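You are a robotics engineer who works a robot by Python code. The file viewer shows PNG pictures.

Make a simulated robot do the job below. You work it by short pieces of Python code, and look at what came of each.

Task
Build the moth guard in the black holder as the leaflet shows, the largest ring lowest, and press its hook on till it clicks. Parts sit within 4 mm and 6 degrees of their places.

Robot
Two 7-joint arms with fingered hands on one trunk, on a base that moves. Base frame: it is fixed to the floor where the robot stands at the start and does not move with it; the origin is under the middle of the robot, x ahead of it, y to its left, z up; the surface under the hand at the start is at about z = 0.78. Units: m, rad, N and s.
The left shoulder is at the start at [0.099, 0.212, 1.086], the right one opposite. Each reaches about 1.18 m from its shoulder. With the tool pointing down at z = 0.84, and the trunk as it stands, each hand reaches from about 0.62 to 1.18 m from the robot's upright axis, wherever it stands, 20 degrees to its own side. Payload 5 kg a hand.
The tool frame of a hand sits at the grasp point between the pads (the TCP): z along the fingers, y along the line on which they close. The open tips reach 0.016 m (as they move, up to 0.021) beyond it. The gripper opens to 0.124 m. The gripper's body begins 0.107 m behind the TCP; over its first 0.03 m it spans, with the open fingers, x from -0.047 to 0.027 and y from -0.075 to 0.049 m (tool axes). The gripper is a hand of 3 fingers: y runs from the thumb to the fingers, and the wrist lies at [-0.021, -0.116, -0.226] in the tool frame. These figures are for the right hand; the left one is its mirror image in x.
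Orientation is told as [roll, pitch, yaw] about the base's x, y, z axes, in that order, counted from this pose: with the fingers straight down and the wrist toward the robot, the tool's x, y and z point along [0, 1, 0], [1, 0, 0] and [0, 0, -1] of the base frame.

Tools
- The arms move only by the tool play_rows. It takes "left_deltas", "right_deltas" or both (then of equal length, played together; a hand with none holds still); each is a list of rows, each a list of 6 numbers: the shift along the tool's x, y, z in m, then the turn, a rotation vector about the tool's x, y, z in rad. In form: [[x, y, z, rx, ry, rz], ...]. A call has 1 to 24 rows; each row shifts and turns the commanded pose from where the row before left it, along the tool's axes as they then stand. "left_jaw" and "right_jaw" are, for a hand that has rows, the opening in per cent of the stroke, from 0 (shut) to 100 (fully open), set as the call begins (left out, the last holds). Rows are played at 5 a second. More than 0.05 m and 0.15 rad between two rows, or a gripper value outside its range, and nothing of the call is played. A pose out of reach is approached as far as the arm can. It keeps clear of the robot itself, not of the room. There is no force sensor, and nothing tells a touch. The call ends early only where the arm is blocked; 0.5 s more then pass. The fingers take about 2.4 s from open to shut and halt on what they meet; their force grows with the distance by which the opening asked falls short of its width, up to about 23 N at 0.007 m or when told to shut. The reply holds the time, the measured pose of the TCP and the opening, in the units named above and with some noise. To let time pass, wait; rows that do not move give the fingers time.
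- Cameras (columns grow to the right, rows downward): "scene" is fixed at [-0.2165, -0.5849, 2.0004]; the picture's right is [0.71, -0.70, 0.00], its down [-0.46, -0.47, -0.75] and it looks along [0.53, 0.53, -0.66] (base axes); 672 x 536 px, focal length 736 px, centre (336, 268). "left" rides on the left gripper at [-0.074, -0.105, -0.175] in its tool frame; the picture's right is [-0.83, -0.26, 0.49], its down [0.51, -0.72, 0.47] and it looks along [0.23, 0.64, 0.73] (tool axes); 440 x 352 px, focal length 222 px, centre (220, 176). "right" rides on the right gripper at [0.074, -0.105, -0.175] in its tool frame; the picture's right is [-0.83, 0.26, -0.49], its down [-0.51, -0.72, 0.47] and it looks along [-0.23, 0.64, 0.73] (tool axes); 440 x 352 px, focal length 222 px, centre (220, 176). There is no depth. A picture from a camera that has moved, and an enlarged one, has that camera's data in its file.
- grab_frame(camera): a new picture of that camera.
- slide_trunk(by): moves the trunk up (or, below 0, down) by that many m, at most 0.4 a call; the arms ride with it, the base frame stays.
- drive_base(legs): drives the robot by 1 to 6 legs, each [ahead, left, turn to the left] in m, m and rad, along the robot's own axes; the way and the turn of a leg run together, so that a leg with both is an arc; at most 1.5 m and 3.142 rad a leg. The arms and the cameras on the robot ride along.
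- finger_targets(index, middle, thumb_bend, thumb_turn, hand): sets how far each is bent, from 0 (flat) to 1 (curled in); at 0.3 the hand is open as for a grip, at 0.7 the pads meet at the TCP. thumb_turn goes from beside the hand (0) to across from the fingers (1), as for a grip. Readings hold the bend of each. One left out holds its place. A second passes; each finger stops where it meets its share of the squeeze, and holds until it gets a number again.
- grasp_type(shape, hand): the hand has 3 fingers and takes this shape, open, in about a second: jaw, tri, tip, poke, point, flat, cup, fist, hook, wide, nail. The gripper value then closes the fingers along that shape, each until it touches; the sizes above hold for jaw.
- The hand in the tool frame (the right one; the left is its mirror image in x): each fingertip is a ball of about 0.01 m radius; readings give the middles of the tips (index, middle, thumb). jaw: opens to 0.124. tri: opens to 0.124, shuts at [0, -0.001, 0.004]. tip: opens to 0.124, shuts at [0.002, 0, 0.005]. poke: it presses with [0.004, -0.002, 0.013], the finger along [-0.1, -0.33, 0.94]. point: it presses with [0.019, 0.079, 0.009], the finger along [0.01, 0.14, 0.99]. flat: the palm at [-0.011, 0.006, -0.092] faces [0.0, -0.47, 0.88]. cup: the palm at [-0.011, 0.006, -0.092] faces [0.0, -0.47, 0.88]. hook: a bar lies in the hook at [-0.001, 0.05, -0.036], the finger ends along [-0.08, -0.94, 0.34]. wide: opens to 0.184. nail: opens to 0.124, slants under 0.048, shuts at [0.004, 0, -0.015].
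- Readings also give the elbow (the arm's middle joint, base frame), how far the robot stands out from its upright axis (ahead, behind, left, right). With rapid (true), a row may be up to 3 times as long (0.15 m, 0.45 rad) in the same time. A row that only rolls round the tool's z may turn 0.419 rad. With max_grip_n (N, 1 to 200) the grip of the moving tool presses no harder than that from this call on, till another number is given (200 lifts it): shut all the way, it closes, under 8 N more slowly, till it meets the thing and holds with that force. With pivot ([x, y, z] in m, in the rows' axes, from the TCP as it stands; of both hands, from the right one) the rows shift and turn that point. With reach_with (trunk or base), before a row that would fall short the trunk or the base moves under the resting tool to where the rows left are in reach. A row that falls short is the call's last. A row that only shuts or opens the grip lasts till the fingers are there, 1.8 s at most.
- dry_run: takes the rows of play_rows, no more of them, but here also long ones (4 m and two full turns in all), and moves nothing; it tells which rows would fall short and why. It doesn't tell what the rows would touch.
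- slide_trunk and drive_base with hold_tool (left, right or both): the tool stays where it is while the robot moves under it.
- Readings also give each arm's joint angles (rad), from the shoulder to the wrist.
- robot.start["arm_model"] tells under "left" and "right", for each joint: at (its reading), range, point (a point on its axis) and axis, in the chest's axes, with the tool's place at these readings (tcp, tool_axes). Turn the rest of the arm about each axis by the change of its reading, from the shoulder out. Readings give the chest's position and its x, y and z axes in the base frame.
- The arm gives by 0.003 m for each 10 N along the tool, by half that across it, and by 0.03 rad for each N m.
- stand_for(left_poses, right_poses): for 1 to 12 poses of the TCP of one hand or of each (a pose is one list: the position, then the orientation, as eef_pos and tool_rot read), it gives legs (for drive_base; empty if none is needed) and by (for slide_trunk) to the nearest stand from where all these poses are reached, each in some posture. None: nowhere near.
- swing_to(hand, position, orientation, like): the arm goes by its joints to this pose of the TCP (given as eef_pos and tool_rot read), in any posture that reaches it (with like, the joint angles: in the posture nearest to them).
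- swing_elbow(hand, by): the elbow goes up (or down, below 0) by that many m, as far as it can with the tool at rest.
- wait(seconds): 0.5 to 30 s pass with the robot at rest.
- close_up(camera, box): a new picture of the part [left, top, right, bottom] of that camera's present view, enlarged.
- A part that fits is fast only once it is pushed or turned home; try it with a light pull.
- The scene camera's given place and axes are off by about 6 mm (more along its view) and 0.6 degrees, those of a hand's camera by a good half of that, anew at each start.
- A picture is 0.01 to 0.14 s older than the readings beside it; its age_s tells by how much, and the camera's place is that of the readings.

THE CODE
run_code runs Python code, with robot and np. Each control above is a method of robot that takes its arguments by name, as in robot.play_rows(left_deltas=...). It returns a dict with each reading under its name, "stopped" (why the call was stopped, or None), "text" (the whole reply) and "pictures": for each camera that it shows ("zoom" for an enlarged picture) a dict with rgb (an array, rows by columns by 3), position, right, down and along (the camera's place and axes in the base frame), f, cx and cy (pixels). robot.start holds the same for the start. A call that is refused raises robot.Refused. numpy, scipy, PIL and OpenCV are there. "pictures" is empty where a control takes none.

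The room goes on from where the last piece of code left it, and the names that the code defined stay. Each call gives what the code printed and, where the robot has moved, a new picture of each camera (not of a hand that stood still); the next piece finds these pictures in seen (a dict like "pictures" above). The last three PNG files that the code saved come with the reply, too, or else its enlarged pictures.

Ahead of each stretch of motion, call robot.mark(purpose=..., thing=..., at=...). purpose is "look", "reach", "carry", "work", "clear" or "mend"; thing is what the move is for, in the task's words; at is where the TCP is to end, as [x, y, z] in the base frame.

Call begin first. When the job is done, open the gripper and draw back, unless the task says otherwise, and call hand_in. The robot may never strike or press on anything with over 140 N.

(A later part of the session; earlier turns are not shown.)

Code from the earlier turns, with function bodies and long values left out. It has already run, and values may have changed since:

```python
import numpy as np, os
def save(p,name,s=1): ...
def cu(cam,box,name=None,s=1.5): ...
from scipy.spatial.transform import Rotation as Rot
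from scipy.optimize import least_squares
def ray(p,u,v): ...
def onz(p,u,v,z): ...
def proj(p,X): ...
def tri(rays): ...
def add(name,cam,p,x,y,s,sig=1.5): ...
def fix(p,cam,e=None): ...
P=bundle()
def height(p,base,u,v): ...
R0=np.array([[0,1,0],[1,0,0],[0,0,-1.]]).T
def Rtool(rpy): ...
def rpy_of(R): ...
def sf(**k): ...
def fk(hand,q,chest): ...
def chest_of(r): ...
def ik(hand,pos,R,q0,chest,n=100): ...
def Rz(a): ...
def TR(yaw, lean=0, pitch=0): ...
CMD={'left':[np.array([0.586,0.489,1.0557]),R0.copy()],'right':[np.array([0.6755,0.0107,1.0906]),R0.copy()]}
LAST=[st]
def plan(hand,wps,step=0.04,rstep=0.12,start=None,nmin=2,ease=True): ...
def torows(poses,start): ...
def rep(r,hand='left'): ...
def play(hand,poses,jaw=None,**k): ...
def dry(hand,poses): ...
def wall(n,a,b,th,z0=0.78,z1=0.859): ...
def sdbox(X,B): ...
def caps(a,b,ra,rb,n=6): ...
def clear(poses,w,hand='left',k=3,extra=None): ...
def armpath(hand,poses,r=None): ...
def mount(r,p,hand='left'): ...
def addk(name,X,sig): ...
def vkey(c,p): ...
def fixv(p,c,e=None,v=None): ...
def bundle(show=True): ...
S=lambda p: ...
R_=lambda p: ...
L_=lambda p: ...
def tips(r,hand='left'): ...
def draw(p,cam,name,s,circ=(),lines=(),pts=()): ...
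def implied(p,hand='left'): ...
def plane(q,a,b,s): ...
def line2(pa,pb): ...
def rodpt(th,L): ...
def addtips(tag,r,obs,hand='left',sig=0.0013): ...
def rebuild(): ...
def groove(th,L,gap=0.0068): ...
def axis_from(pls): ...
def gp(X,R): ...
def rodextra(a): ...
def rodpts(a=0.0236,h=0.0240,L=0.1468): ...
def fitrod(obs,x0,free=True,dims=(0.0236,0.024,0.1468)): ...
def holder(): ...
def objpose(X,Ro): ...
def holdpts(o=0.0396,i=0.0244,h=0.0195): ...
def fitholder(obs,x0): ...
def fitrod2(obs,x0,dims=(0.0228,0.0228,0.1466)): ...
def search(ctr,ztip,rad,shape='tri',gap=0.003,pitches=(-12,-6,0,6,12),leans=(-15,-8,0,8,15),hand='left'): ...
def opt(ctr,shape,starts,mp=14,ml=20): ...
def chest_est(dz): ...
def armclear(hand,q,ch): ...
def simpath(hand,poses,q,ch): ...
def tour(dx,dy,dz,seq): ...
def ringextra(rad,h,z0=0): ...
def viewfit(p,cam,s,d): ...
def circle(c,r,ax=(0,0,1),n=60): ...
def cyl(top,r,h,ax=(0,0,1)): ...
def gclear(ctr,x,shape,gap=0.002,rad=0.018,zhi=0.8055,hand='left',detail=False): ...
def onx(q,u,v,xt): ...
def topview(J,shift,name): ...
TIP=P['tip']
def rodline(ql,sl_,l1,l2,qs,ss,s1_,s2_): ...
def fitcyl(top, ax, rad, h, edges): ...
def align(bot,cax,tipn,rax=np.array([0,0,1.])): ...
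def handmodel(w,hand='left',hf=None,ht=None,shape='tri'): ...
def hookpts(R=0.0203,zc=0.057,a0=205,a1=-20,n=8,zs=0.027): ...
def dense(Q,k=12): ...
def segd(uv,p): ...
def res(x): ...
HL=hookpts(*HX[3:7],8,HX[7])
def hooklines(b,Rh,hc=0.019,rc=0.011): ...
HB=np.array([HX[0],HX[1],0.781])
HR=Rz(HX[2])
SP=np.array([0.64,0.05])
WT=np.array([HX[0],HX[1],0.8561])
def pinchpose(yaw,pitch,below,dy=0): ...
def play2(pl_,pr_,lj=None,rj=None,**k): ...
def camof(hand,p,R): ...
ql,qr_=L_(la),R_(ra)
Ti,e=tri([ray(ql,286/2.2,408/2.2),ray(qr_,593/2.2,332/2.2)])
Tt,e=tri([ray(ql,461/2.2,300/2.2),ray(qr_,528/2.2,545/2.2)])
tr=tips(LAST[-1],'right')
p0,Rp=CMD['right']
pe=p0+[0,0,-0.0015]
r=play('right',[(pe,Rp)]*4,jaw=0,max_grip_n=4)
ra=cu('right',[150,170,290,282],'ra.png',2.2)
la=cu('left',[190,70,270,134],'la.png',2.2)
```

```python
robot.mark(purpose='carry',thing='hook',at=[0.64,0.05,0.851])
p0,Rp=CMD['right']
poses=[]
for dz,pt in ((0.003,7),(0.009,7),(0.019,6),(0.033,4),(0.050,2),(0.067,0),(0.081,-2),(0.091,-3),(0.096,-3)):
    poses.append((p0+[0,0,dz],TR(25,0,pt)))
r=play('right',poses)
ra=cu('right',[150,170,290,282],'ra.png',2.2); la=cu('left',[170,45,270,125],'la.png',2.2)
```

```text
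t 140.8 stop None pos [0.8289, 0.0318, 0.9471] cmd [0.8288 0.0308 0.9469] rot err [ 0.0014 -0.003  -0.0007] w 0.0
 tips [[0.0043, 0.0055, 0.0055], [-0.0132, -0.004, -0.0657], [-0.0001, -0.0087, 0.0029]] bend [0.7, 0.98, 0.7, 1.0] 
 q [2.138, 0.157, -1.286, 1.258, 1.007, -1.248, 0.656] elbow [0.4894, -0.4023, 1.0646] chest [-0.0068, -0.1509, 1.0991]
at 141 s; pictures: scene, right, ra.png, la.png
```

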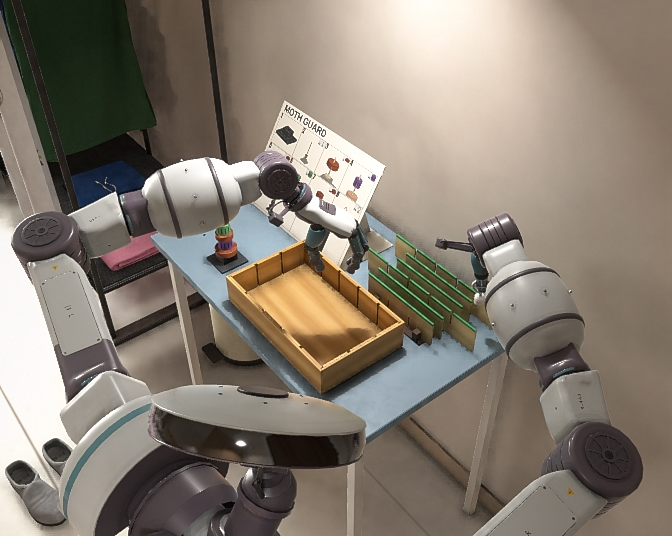

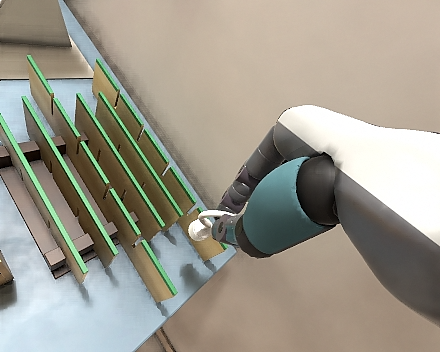

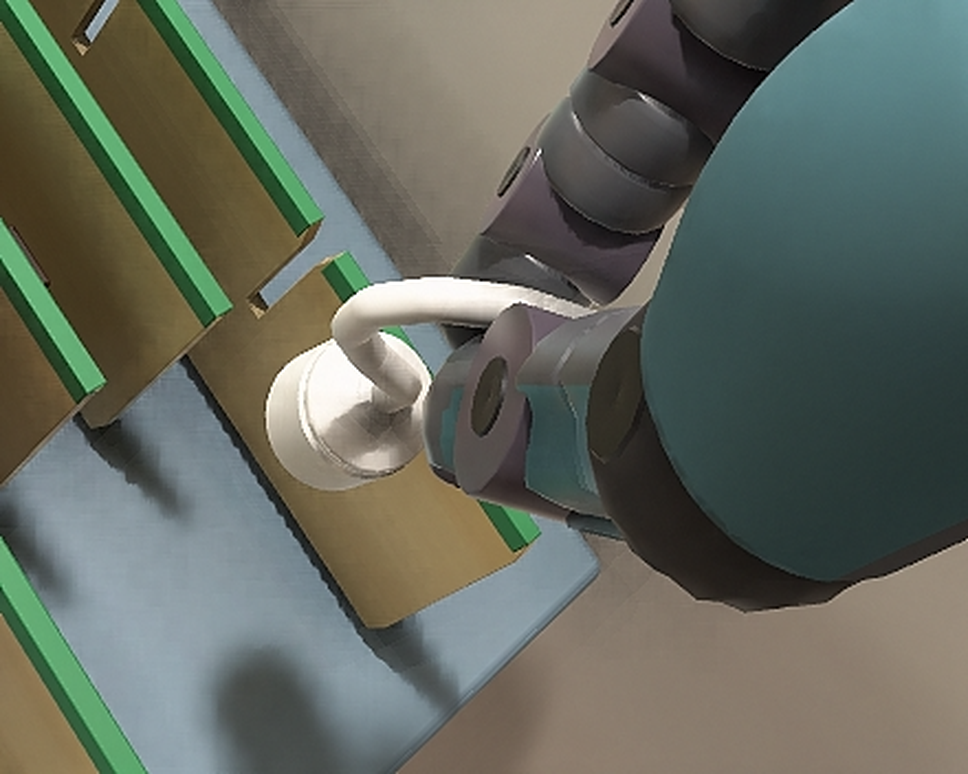

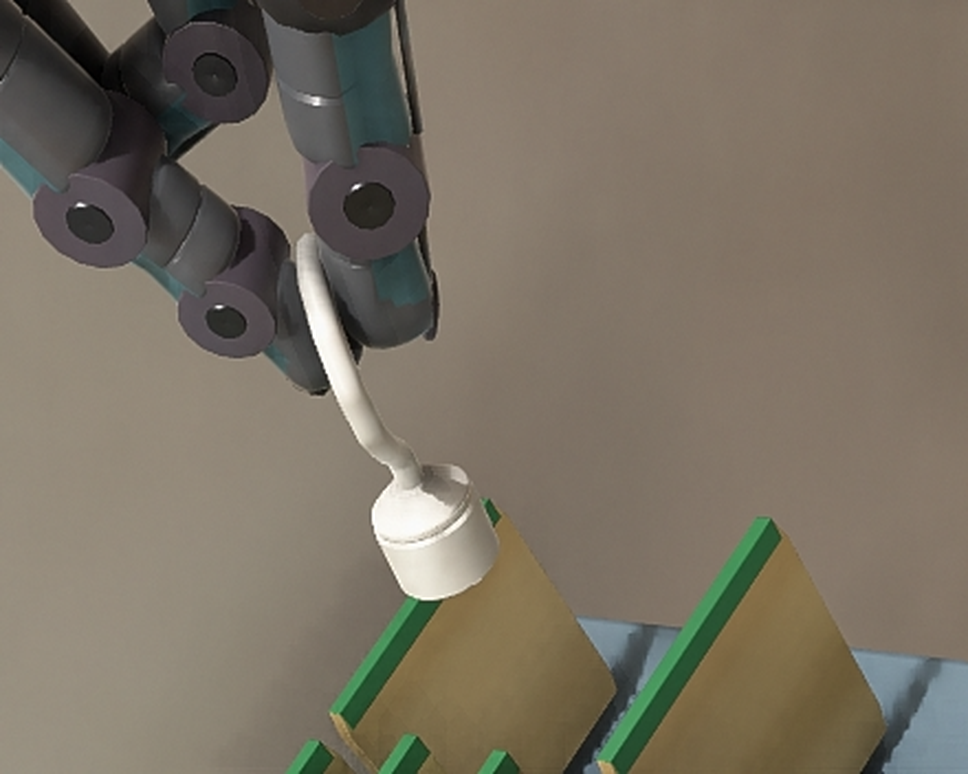

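```python
def fithook(b0,R0_,obs,free=False,rc=0.012,hc=0.0155):
    def unpack(x): return x[:3],Rot.from_rotvec(x[3:6]).as_matrix()@R0_
    def res(x):
        b,Rh=unpack(x);r=[];rc_,hc_=x[6],x[7]
        for q,s,w,pts in obs:
            if w=='wire': uv=proj(q,HL@Rh.T+b)*s; r.append([segd(uv,np.array(p,float)) for p in pts])
            elif isinstance(w,int): r.append((proj(q,Rh@HL[w]+b)*s-np.array(pts))*0.7)
            else:
                C=np.array(circle(b+Rh[:,2]*(hc_ if w=='top' else 0.0003),rc_,Rh[:,2],120)); uv=proj(q,C)*s; r.append([segd(uv,np.array(p,float)) for p in pts])
        r.append([(rc_-rc)/(0.002 if free else 0.0001),(hc_-hc)/(0.003 if free else 0.0001)]);return np.concatenate(r)
    o=least_squares(res,np.r_[b0,0,0,0,rc,hc],x_scale=[.001]*3+[.01]*3+[.001]*2); b,Rh=unpack(o.x)
    print('hook b',b,'axis',Rh[:,2],'heading',round(np.degrees(np.arctan2(Rh[1,0],Rh[0,0])),1),'rc,hc',o.x[6:],'rms',round(np.sqrt(np.mean(o.fun**2)),2)); return b,Rh
ql,qr_=L_(la),R_(ra)
print({n:(proj(ql,P[n])*2.2).round(0).tolist() for n in ('d3r','d6r','d4r','d5r')},{n:(proj(qr_,P[n])*2.2).round(0).tolist() for n in ('d3r','d6r','d4r','d5r')})
obs=[(ql,2.2,'wire',[(311,262),(320,310),(345,385),(375,440),(408,480)]),(ql,2.2,1,(402,458)),(ql,2.2,'bot',[(430,599),(498,548),(403,585),(470,587)]),(ql,2.2,'top',[(373,522),(471,495),(420,541),(452,525)]),
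     (qr_,2.2,'wire',[(500,302),(440,298),(378,303),(352,330),(560,306)]),(qr_,2.2,1,(402,385)),(qr_,2.2,'bot',[(266,420),(288,470),(330,490),(280,372)]),(qr_,2.2,'top',[(302,410),(326,460),(370,478)])]
hb,hR=fithook(HB+[0.008,0.005,0.096],Rz(-53),obs,free=True)
draw(la,'left','la.png',2.2,lines=hooklines(hb,hR,0.0155,0.012));draw(ra,'right','ra.png',2.2,lines=hooklines(hb,hR,0.0155,0.012))
```

```text
{'d3r': [762.0, 514.0], 'd6r': [482.0, 496.0], 'd4r': [501.0, 747.0], 'd5r': [410.0, 731.0]} {'d3r': [188.0, 846.0], 'd6r': [538.0, 533.0], 'd4r': [102.0, 385.0], 'd5r': [229.0, 307.0]}
hook b [0.839  0.0403 0.8812] axis [-0.1273 -0.0724  0.9892] heading -49.3 rc,hc [0.0124 0.016 ] rms 2.93
at 141 s; pictures: la.png, ra.png
```

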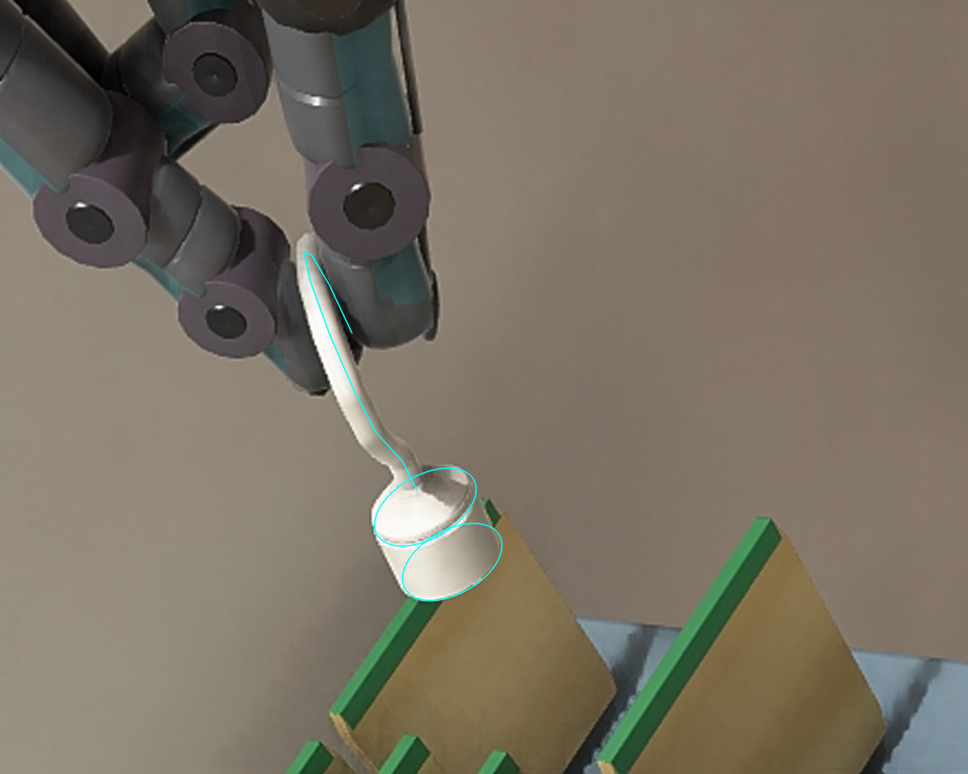

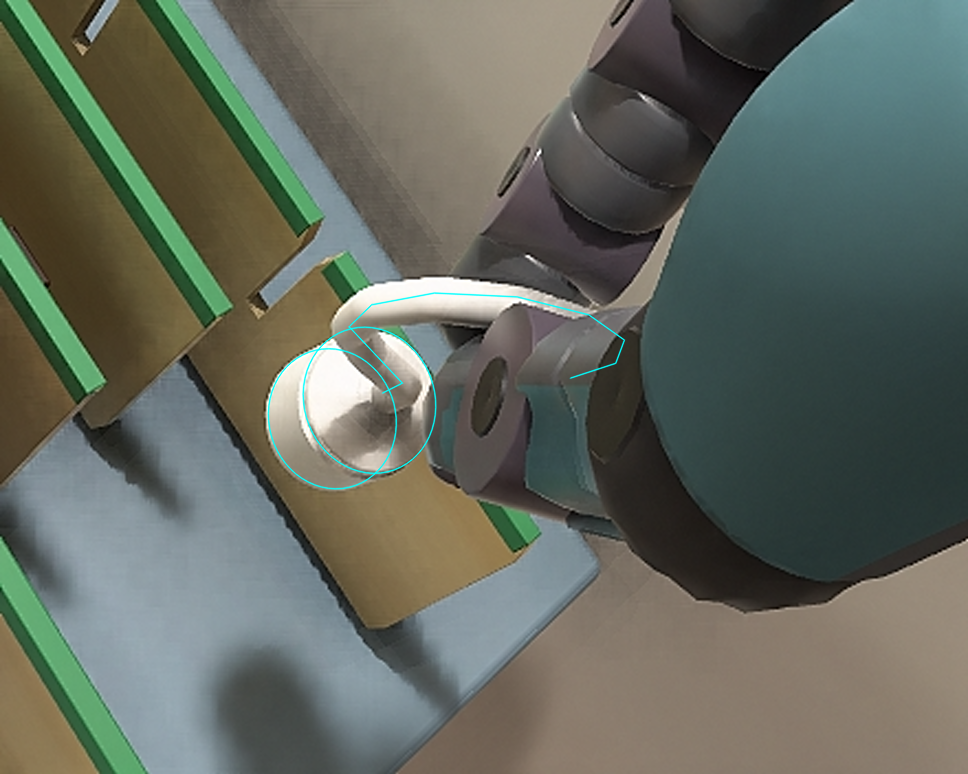

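```python
def handfor(hand,hb,hR,b1,R1):
    p,R=CMD[hand]; Q=R1@hR.T
    return b1+Q@(p-hb),Q@R
def eul(R):
    M=R0.T@Rz(-np.degrees(np.arctan2(R[1,1],R[0,1]))).T.T@R
    return round(np.degrees(np.arctan2(R[1,1],R[0,1])),1),np.degrees(Rot.from_matrix(M).as_rotvec()).round(1)
w1=handfor('right',hb,hR,np.array([0.745,0.04,0.884]),Rz(-20))
w2=handfor('right',hb,hR,np.r_[SP+[0.008,0],0.825],Rz(18))
w3=handfor('right',hb,hR,np.r_[SP,0.790],Rz(20))
print(w3[0],eul(w3[1]))
poses=plan('right',[w1,w2,w3],step=0.022,rstep=0.11)
ex=np.array([np.r_[CMD['right'][1].T@(hb+hR[:,2]*h-CMD['right'][0]),0.0125] for h in (0.006,0.012)])
print(len(poses),clear(poses,0.0,'right',extra=ex,k=4))
print(simpath('right',poses,LAST[-1]['right_joint angles'],chest_of(LAST[-1]))); dry('right',poses)
```

```text
[0.6437 0.0467 0.857 ] (np.float64(94.1), array([ 5.4, -0.7, -0. ]))
15 [('table', (0.0025, 14, [0.004, 0.009, 0.06])), ('d3', (0.0211, 3, [0.004, 0.009, 0.06])), ('d4', (0.0317, 0, [0.004, 0.009, 0.06])), ('d5', (0.0333, 0, [0.004, 0.009, 0.06]))]
(array([ 1.9699,  0.2125, -1.2328,  1.4674,  1.5413, -1.3253, -0.4637]), np.float64(7.22241869812607e-05), (0.184, 'wall'))
every row is in reach
right fingertips at the last pose, as now bent (base frame): [[0.64, 0.053, 0.852], [0.656, 0.051, 0.924], [0.645, 0.038, 0.855]]
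at 141 s; pictures: scene
```

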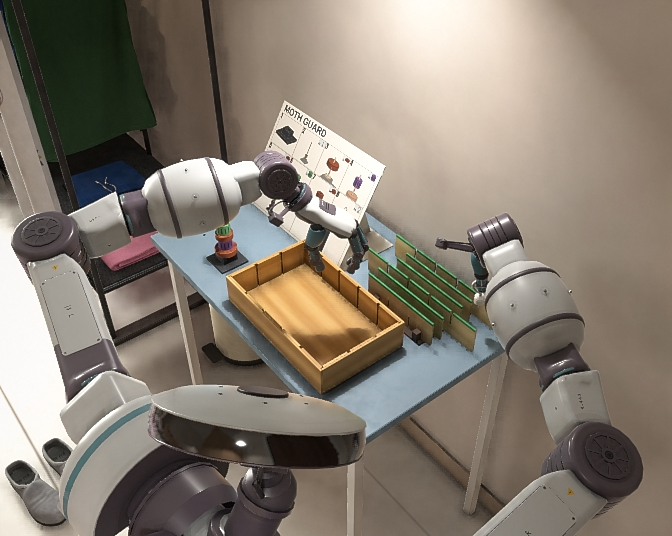

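```python
r=play('right',poses)
ra=cu('right',[150,170,290,282],'ra.png',2.2); la=cu('left',[255,85,355,165],'la.png',2.2); sa=cu('scene',[365,325,465,405],'sa.png',1.5)
```

```text
t 144.1 stop None pos [0.6441, 0.0471, 0.8569] cmd [0.6437 0.0467 0.857 ] rot err [0.0049 0.001  0.001 ] w 0.0
 tips [[0.0043, 0.0055, 0.0055], [-0.0132, -0.004, -0.0657], [-0.0001, -0.0087, 0.0029]] bend [0.7, 0.98, 0.7, 1.0] 
 q [1.974, 0.209, -1.23, 1.468, 1.539, -1.333, -0.457] elbow [0.4756, -0.4281, 0.9857] chest [-0.0063, -0.1507, 1.0962]
at 144 s; pictures: scene, right, ra.png, la.png, sa.png
```

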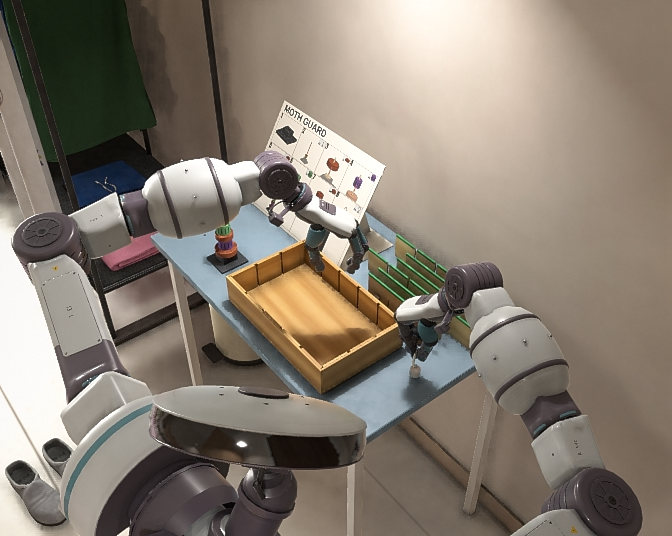

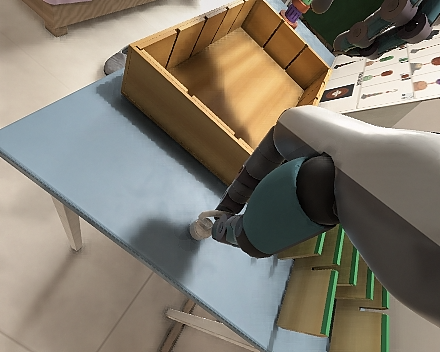

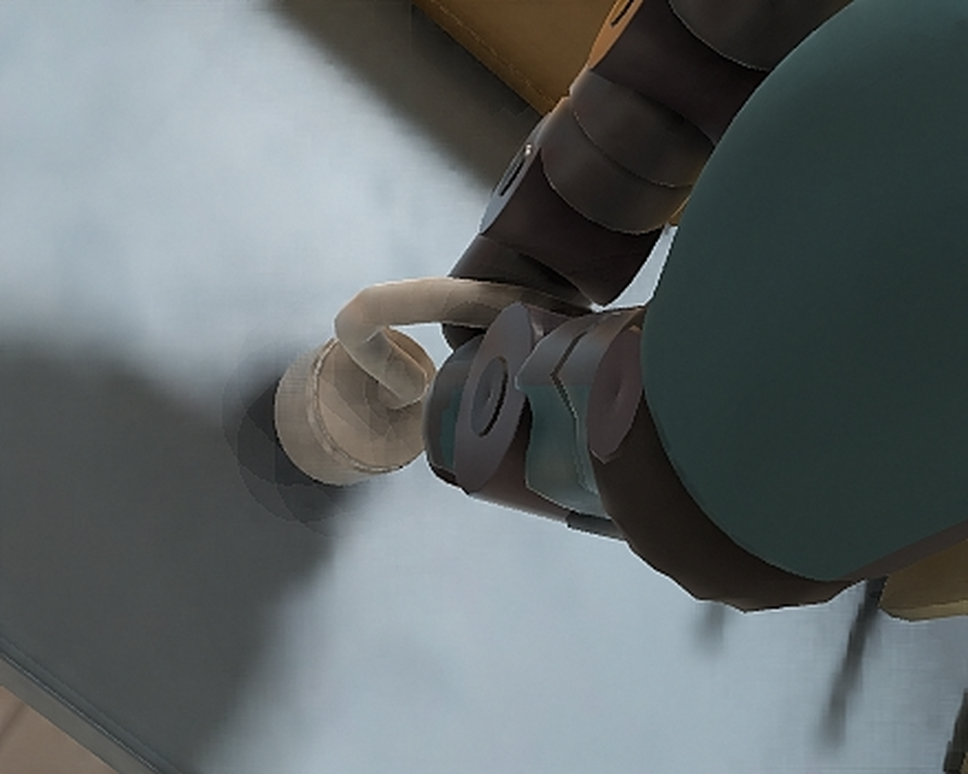

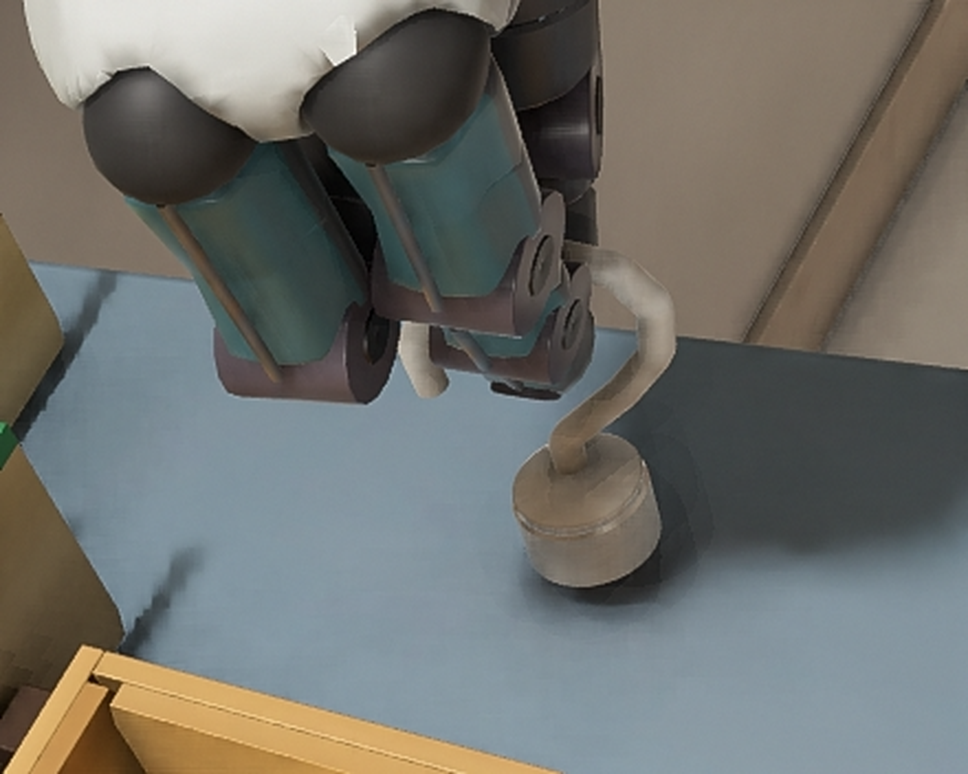

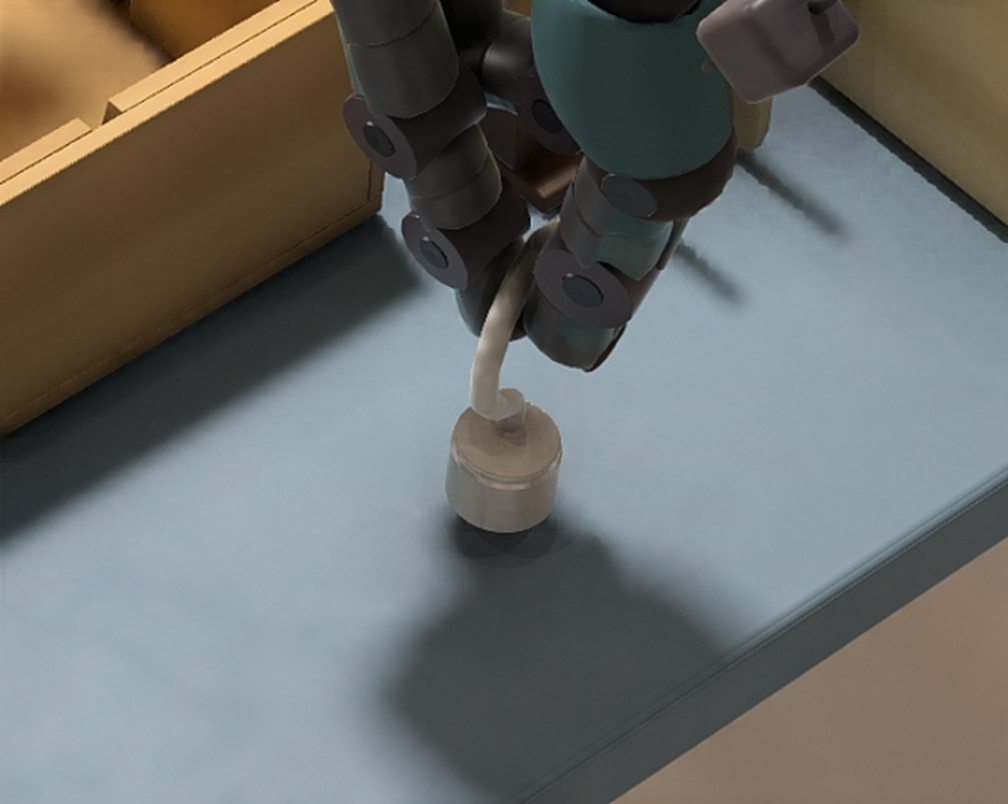

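```python
ql,qr_,qs=L_(la),R_(ra),S(sa)
obs=[(ql,2.2,'wire',[(575,256),(620,272),(654,302),(657,348),(625,393),(415,360),(431,383)]),(ql,2.2,1,(566,440)),(ql,2.2,'bot',[(590,587),(661,528),(545,574),(635,568)]),(ql,2.2,'top',[(513,498),(560,535),(610,524),(648,470)]),
     (qr_,2.2,'wire',[(440,300),(378,305),(354,330)]),(qr_,2.2,1,(405,383)),(qr_,2.2,'bot',[(276,410),(296,463),(338,485)]),(qr_,2.2,'top',[(309,405),(330,455),(372,473)]),
     (qs,1.5,'wire',[(540,240),(513,285),(493,340),(483,385)]),(qs,1.5,1,(511,403)),(qs,1.5,'bot',[(505,532),(446,487),(470,522),(545,515)]),(qs,1.5,'top',[(450,445),(562,448),(505,487),(470,474)])]
hb,hR=fithook(np.r_[SP,0.79],Rz(20),obs,free=True)
draw(la,'left','la.png',2.2,lines=hooklines(hb,hR,0.016,0.0122));draw(sa,'scene','sa.png',1.5,lines=hooklines(hb,hR,0.016,0.0122))
```

```text
hook b [0.6412 0.0507 0.79  ] axis [-0.0018 -0.0109  0.9999] heading 19.3 rc,hc [0.0119 0.0155] rms 3.18
at 144 s; pictures: la.png, sa.png
```

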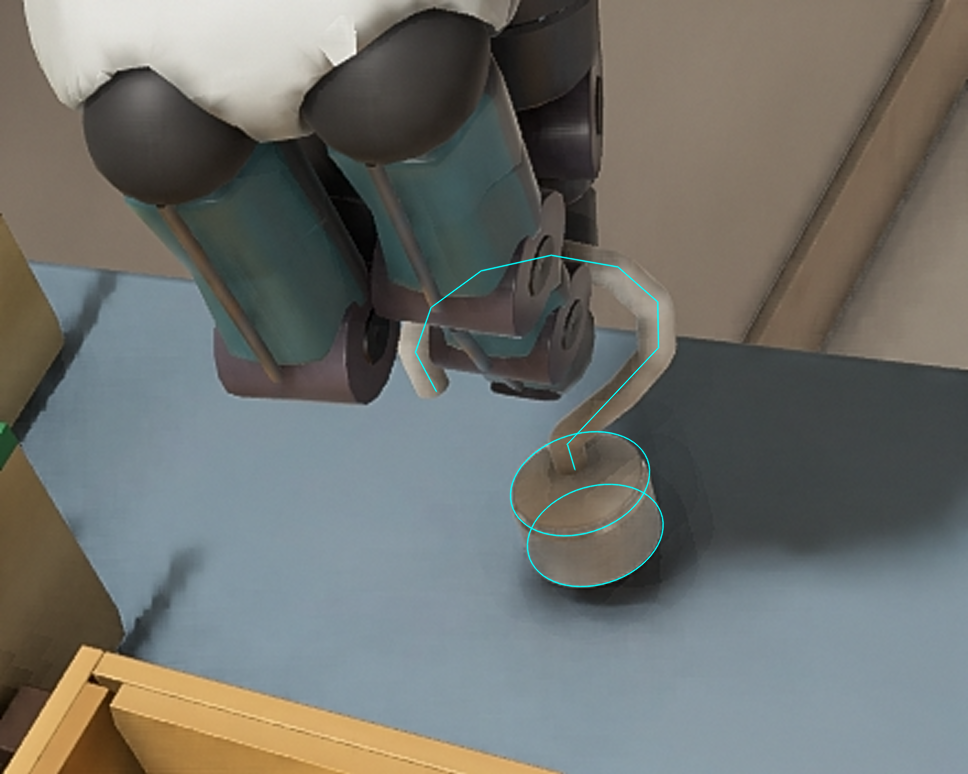

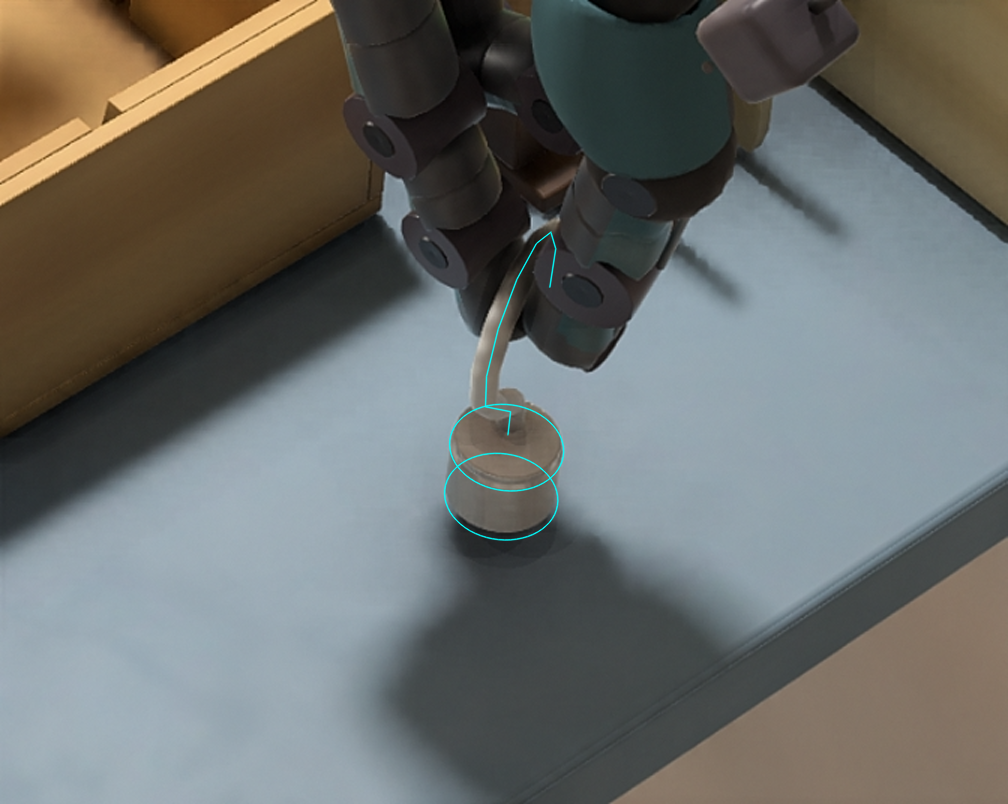

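```python
p0,Rp=CMD['right']
r=play('right',[(p0+[0,0,-dz],Rp) for dz in (0.003,0.007,0.0095,0.011)])
p0,Rp=CMD['right']
robot.mark(purpose='clear',thing='hook',at=[0.60,-0.17,1.02])
r=play('right',[(p0,Rp)]*2,jaw=22)
sa=cu('scene',[365,325,465,405],'sa.png',1.5); la=cu('left',[255,85,355,165],'la.png',2.2)
```

```text
t 145.3 stop None pos [0.6447, 0.0475, 0.8475] cmd [0.6437 0.0467 0.846 ] rot err [0.0049 0.001  0.001 ] w 0.0
 tips [[0.0043, 0.0055, 0.0055], [-0.0132, -0.004, -0.0657], [-0.0001, -0.0087, 0.0029]] bend [0.7, 0.98, 0.7, 1.0] 
 q [1.962, 0.211, -1.234, 1.466, 1.531, -1.325, -0.463] elbow [0.4722, -0.4291, 0.9834] chest [-0.0064, -0.1507, 1.0962]
t 146.6 stop None pos [0.6447, 0.0475, 0.8476] cmd [0.6437 0.0467 0.846 ] rot err [0.0049 0.001  0.001 ] w 0.025
 tips [[0.002, 0.0227, 0.0052], [-0.0132, -0.004, -0.0571], [0.0002, -0.0235, 0.0026]] bend [0.6, 0.93, 0.62, 1.0] 
 q [1.962, 0.211, -1.234, 1.466, 1.531, -1.325, -0.463] elbow [0.4722, -0.4291, 0.9834] chest [-0.0064, -0.1507, 1.0962]
at 147 s; pictures: scene, right, sa.png, la.png
```

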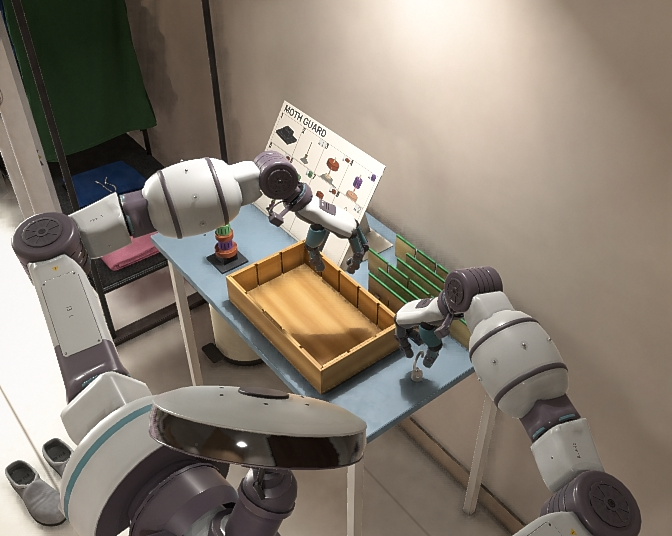

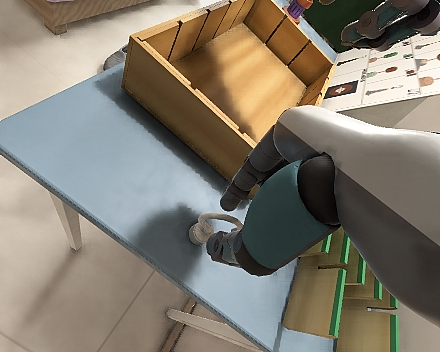

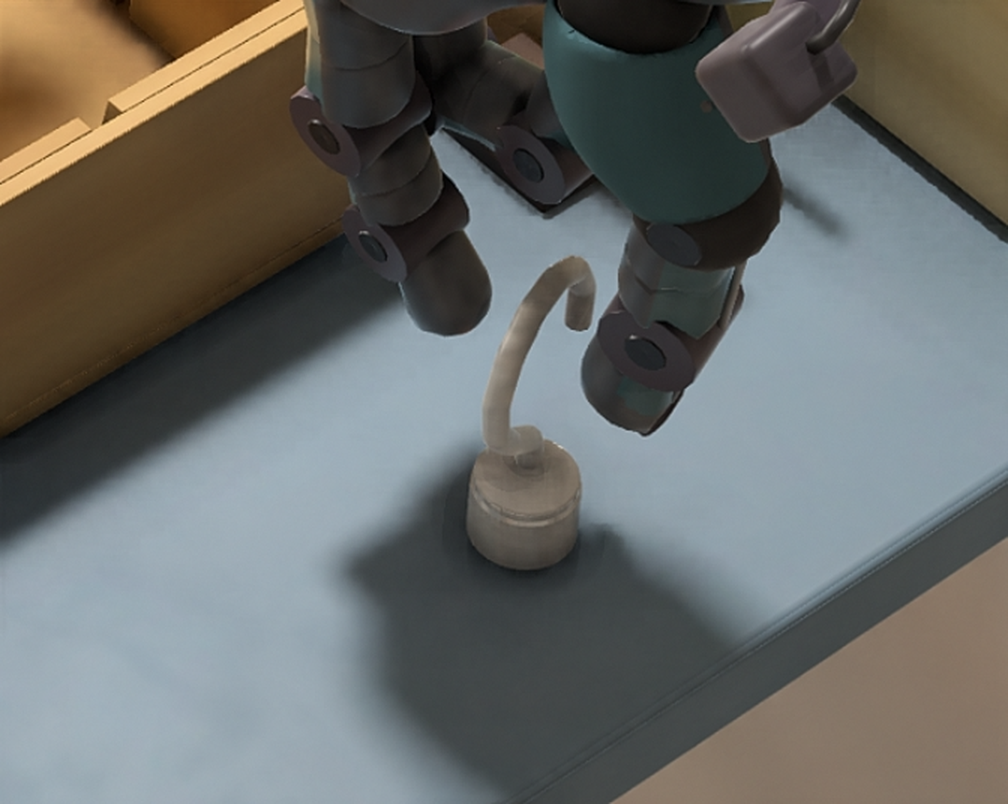

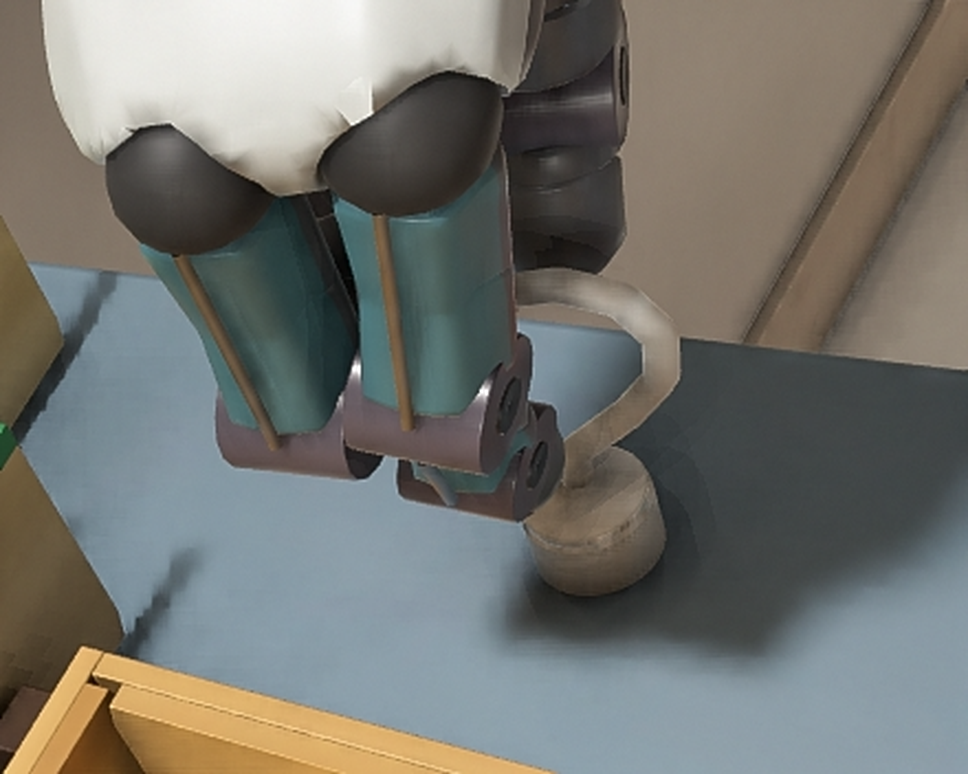

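```python
ql,qs=L_(la),S(sa)
obs=[(ql,2.2,'wire',[(530,286),(575,285),(625,301),(661,334),(661,376),(630,412)]),(ql,2.2,'bot',[(595,596),(665,538),(550,583),(640,577)]),(ql,2.2,'top',[(565,548),(615,536),(651,482)]),
     (qs,1.5,'wire',[(572,268),(545,290),(520,335),(503,380),(497,425),(582,295)]),(qs,1.5,9,(577,319)),(qs,1.5,1,(529,441)),(qs,1.5,'bot',[(523,569),(468,525),(488,559),(563,554),(579,528)]),(qs,1.5,'top',[(469,482),(581,484),(523,524),(488,512)])]
hb,hR=fithook(np.r_[SP,0.781],Rz(20),obs,rc=0.0119)
hd=np.degrees(np.arctan2(hR[1,0],hR[0,0]))
print(onz(qs,529/1.5,441/1.5,0.781+0.029),onz(qs,525/1.5,483/1.5,0.781+0.0155))
draw(sa,'scene','sa.png',1.5,lines=hooklines(hb,hR,0.0155,0.0119))
```

```text
hook b [0.6438 0.0465 0.7806] axis [-0.0101 -0.0006  0.9999] heading 13.1 rc,hc [0.0119 0.0155] rms 1.96
[0.6431 0.0462 0.81  ] [0.6431 0.0461 0.7965]
at 147 s; pictures: sa.png
```

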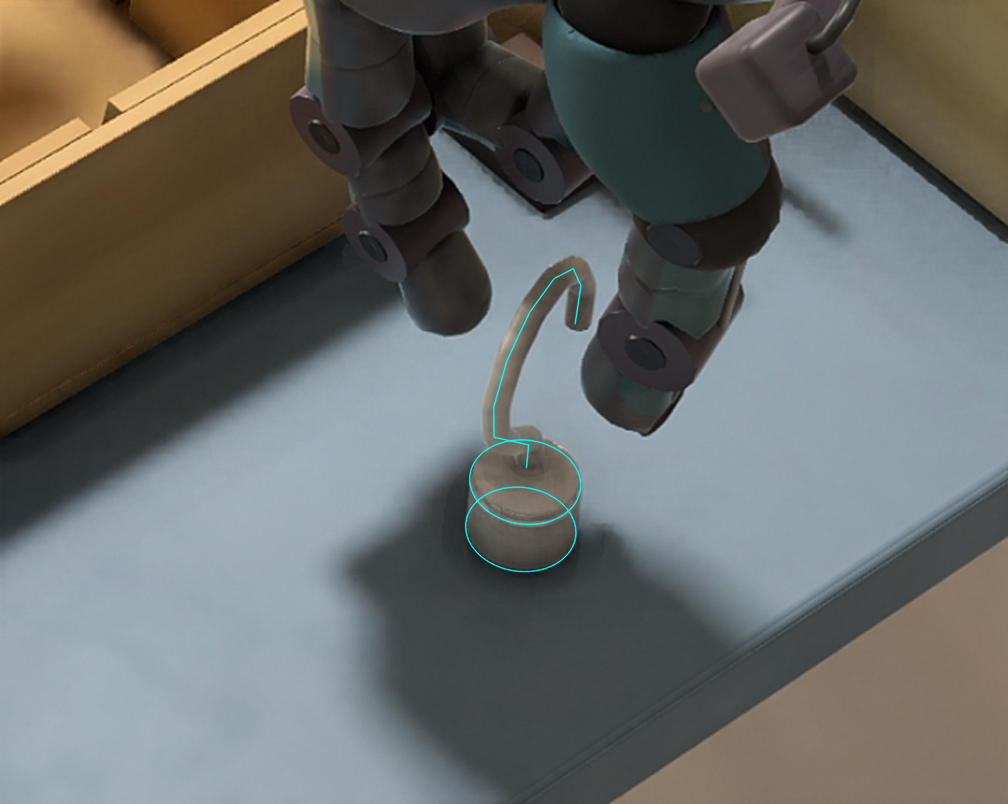

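```python
H2=np.array([0.6435,0.0464,0.781]); Rg=TR(-85,0,-1)
pr0,Rr0=CMD['right']
a=plan('right',[(pr0+[0,0,0.045],Rr0),(np.array([0.63,-0.04,0.96]),TR(92,0,3)),(np.array([0.60,-0.20,1.0]),TR(88))],step=0.04)
b=[tuple(CMD['left'])]*2+plan('left',[(np.r_[H2[:2]+[-0.002,0.04],0.94],TR(-80,0,-1)),(np.r_[H2[:2],0.885],Rg),(np.r_[H2[:2],0.828],Rg)],step=0.035)
print(len(a),len(b))
Ml,Mr=handmodel(0.046),handmodel(0.025,'right',shape='tip')
Wk=dense(HL)@Rz(13).T+H2
for i in range(max(len(a),len(b))):
    pa,Ra_=a[min(i,len(a)-1)];pb,Rb_=b[min(i,len(b)-1)]
    A=Mr[:,:3]@Ra_.T+pa;B=Ml[:,:3]@Rb_.T+pb
    D=lambda X,rx,Y,ry:(np.linalg.norm(X[:,None]-Y[None],axis=2)-rx[:,None]-ry[None]).min().round(3)
    print(i,pa.round(3),pb.round(3),D(A,Mr[:,3],B,Ml[:,3]),D(A,Mr[:,3],Wk,np.full(len(Wk),.003)),D(B,Ml[:,3],Wk,np.full(len(Wk),.003)))
print(clear(b,0.046)); ch=chest_of(LAST[-1])
print(simpath('left',b,LAST[-1]['left_joint angles'],ch),simpath('right',a,LAST[-1]['right_joint angles'],ch))
c=camof('right',*a[-1]);print(proj(c,TIP),proj(c,H2))
```

```text
11 14
0 [0.644 0.047 0.86 ] [0.63 0.28 0.97] 0.126 0.009 0.217
1 [0.644 0.047 0.886] [0.63 0.28 0.97] 0.122 0.019 0.217
2 [0.642 0.037 0.913] [0.631 0.266 0.97 ] 0.115 0.04 0.205
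3 [0.638 0.007 0.937] [0.633 0.237 0.969] 0.117 0.064 0.179
4 [ 0.632 -0.029  0.955] [0.635 0.202 0.966] 0.119 0.095 0.149
5 [ 0.627 -0.06   0.968] [0.637 0.17  0.962] 0.119 0.124 0.122
6 [ 0.621 -0.092  0.98 ] [0.639 0.14  0.957] 0.122 0.154 0.1
7 [ 0.615 -0.125  0.99 ] [0.64  0.113 0.949] 0.131 0.185 0.083
8 [ 0.608 -0.16   0.997] [0.641 0.089 0.941] 0.145 0.216 0.069
9 [ 0.603 -0.187  1.   ] [0.643 0.065 0.924] 0.151 0.24 0.053
10 [ 0.6 -0.2  1. ] [0.643 0.048 0.894] 0.153 0.251 0.033
11 [ 0.6 -0.2  1. ] [0.644 0.046 0.864] 0.161 0.251 0.02
12 [ 0.6 -0.2  1. ] [0.644 0.046 0.84 ] 0.168 0.251 0.019
13 [ 0.6 -0.2  1. ] [0.644 0.046 0.828] 0.173 0.251 0.019
[('dr2', (0.0304, 13, [0.0, -0.048, -0.043])), ('table', (0.0329, 13, [0.0, -0.034, 0.003])), ('dr1', (0.0431, 13, [0.0, -0.047, -0.037]))]
(array([-0.6907,  2.1949,  1.1617,  1.7235,  2.2453, -0.909 , -1.0009]), np.float64(0.00014192862664738612), (0.138, 'dr2')) (array([ 1.9949,  0.6855, -0.9804,  1.8103,  1.7917, -1.4642, -0.4189]), np.float64(0.00013262220288320402), (0.214, 'd3'))
[266.1392  21.8488] [215.4751 170.5216]
at 147 s; pictures: none, as the robot has not moved
```

```python
robot.mark(purpose='reach',thing='hook',at=[0.6435,0.0464,0.7975])
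r=play2(b,a,rj=100)
la=cu('left',[150,150,330,294],'la.png',2.2); sa=cu('scene',[365,325,465,405],'sa.png',1.5); ra=cu('right',[170,125,260,197],'ra.png',2.2)
```

```text
t 149.9 stop None pos [0.643, 0.0472, 0.8272] cmd [0.6435 0.0464 0.828 ] rot err [ 0.0025  0.0021 -0.0045] w 0.0446
 tips [[-0.0126, 0.0322, 0.0048], [0.013, 0.0329, 0.0049], [-0.0006, -0.0346, 0.0043]] bend [0.55, 0.55, 0.56, 1.0] 
 q [-0.686, 2.192, 1.157, 1.73, 2.241, -0.904, -0.995] elbow [0.3092, 0.4316, 1.1473] chest [-0.0055, -0.1516, 1.0949]
t 149.9 stop None pos [0.6022, -0.1983, 1.001] cmd [ 0.6 -0.2  1. ] rot err [-0.001   0.001  -0.0031] w 0.1172
 tips [[-0.0002, 0.0696, 0.0049], [-0.0132, -0.004, -0.0571], [-0.0004, -0.0724, 0.0022]] bend [0.31, 0.93, 0.33, 0.97] 
 q [2.002, 0.684, -0.983, 1.805, 1.798, -1.464, -0.422] elbow [0.3924, -0.6405, 1.024] chest [-0.0055, -0.1516, 1.0949]
at 151 s; pictures: scene, right, left, la.png, sa.png, ra.png
```

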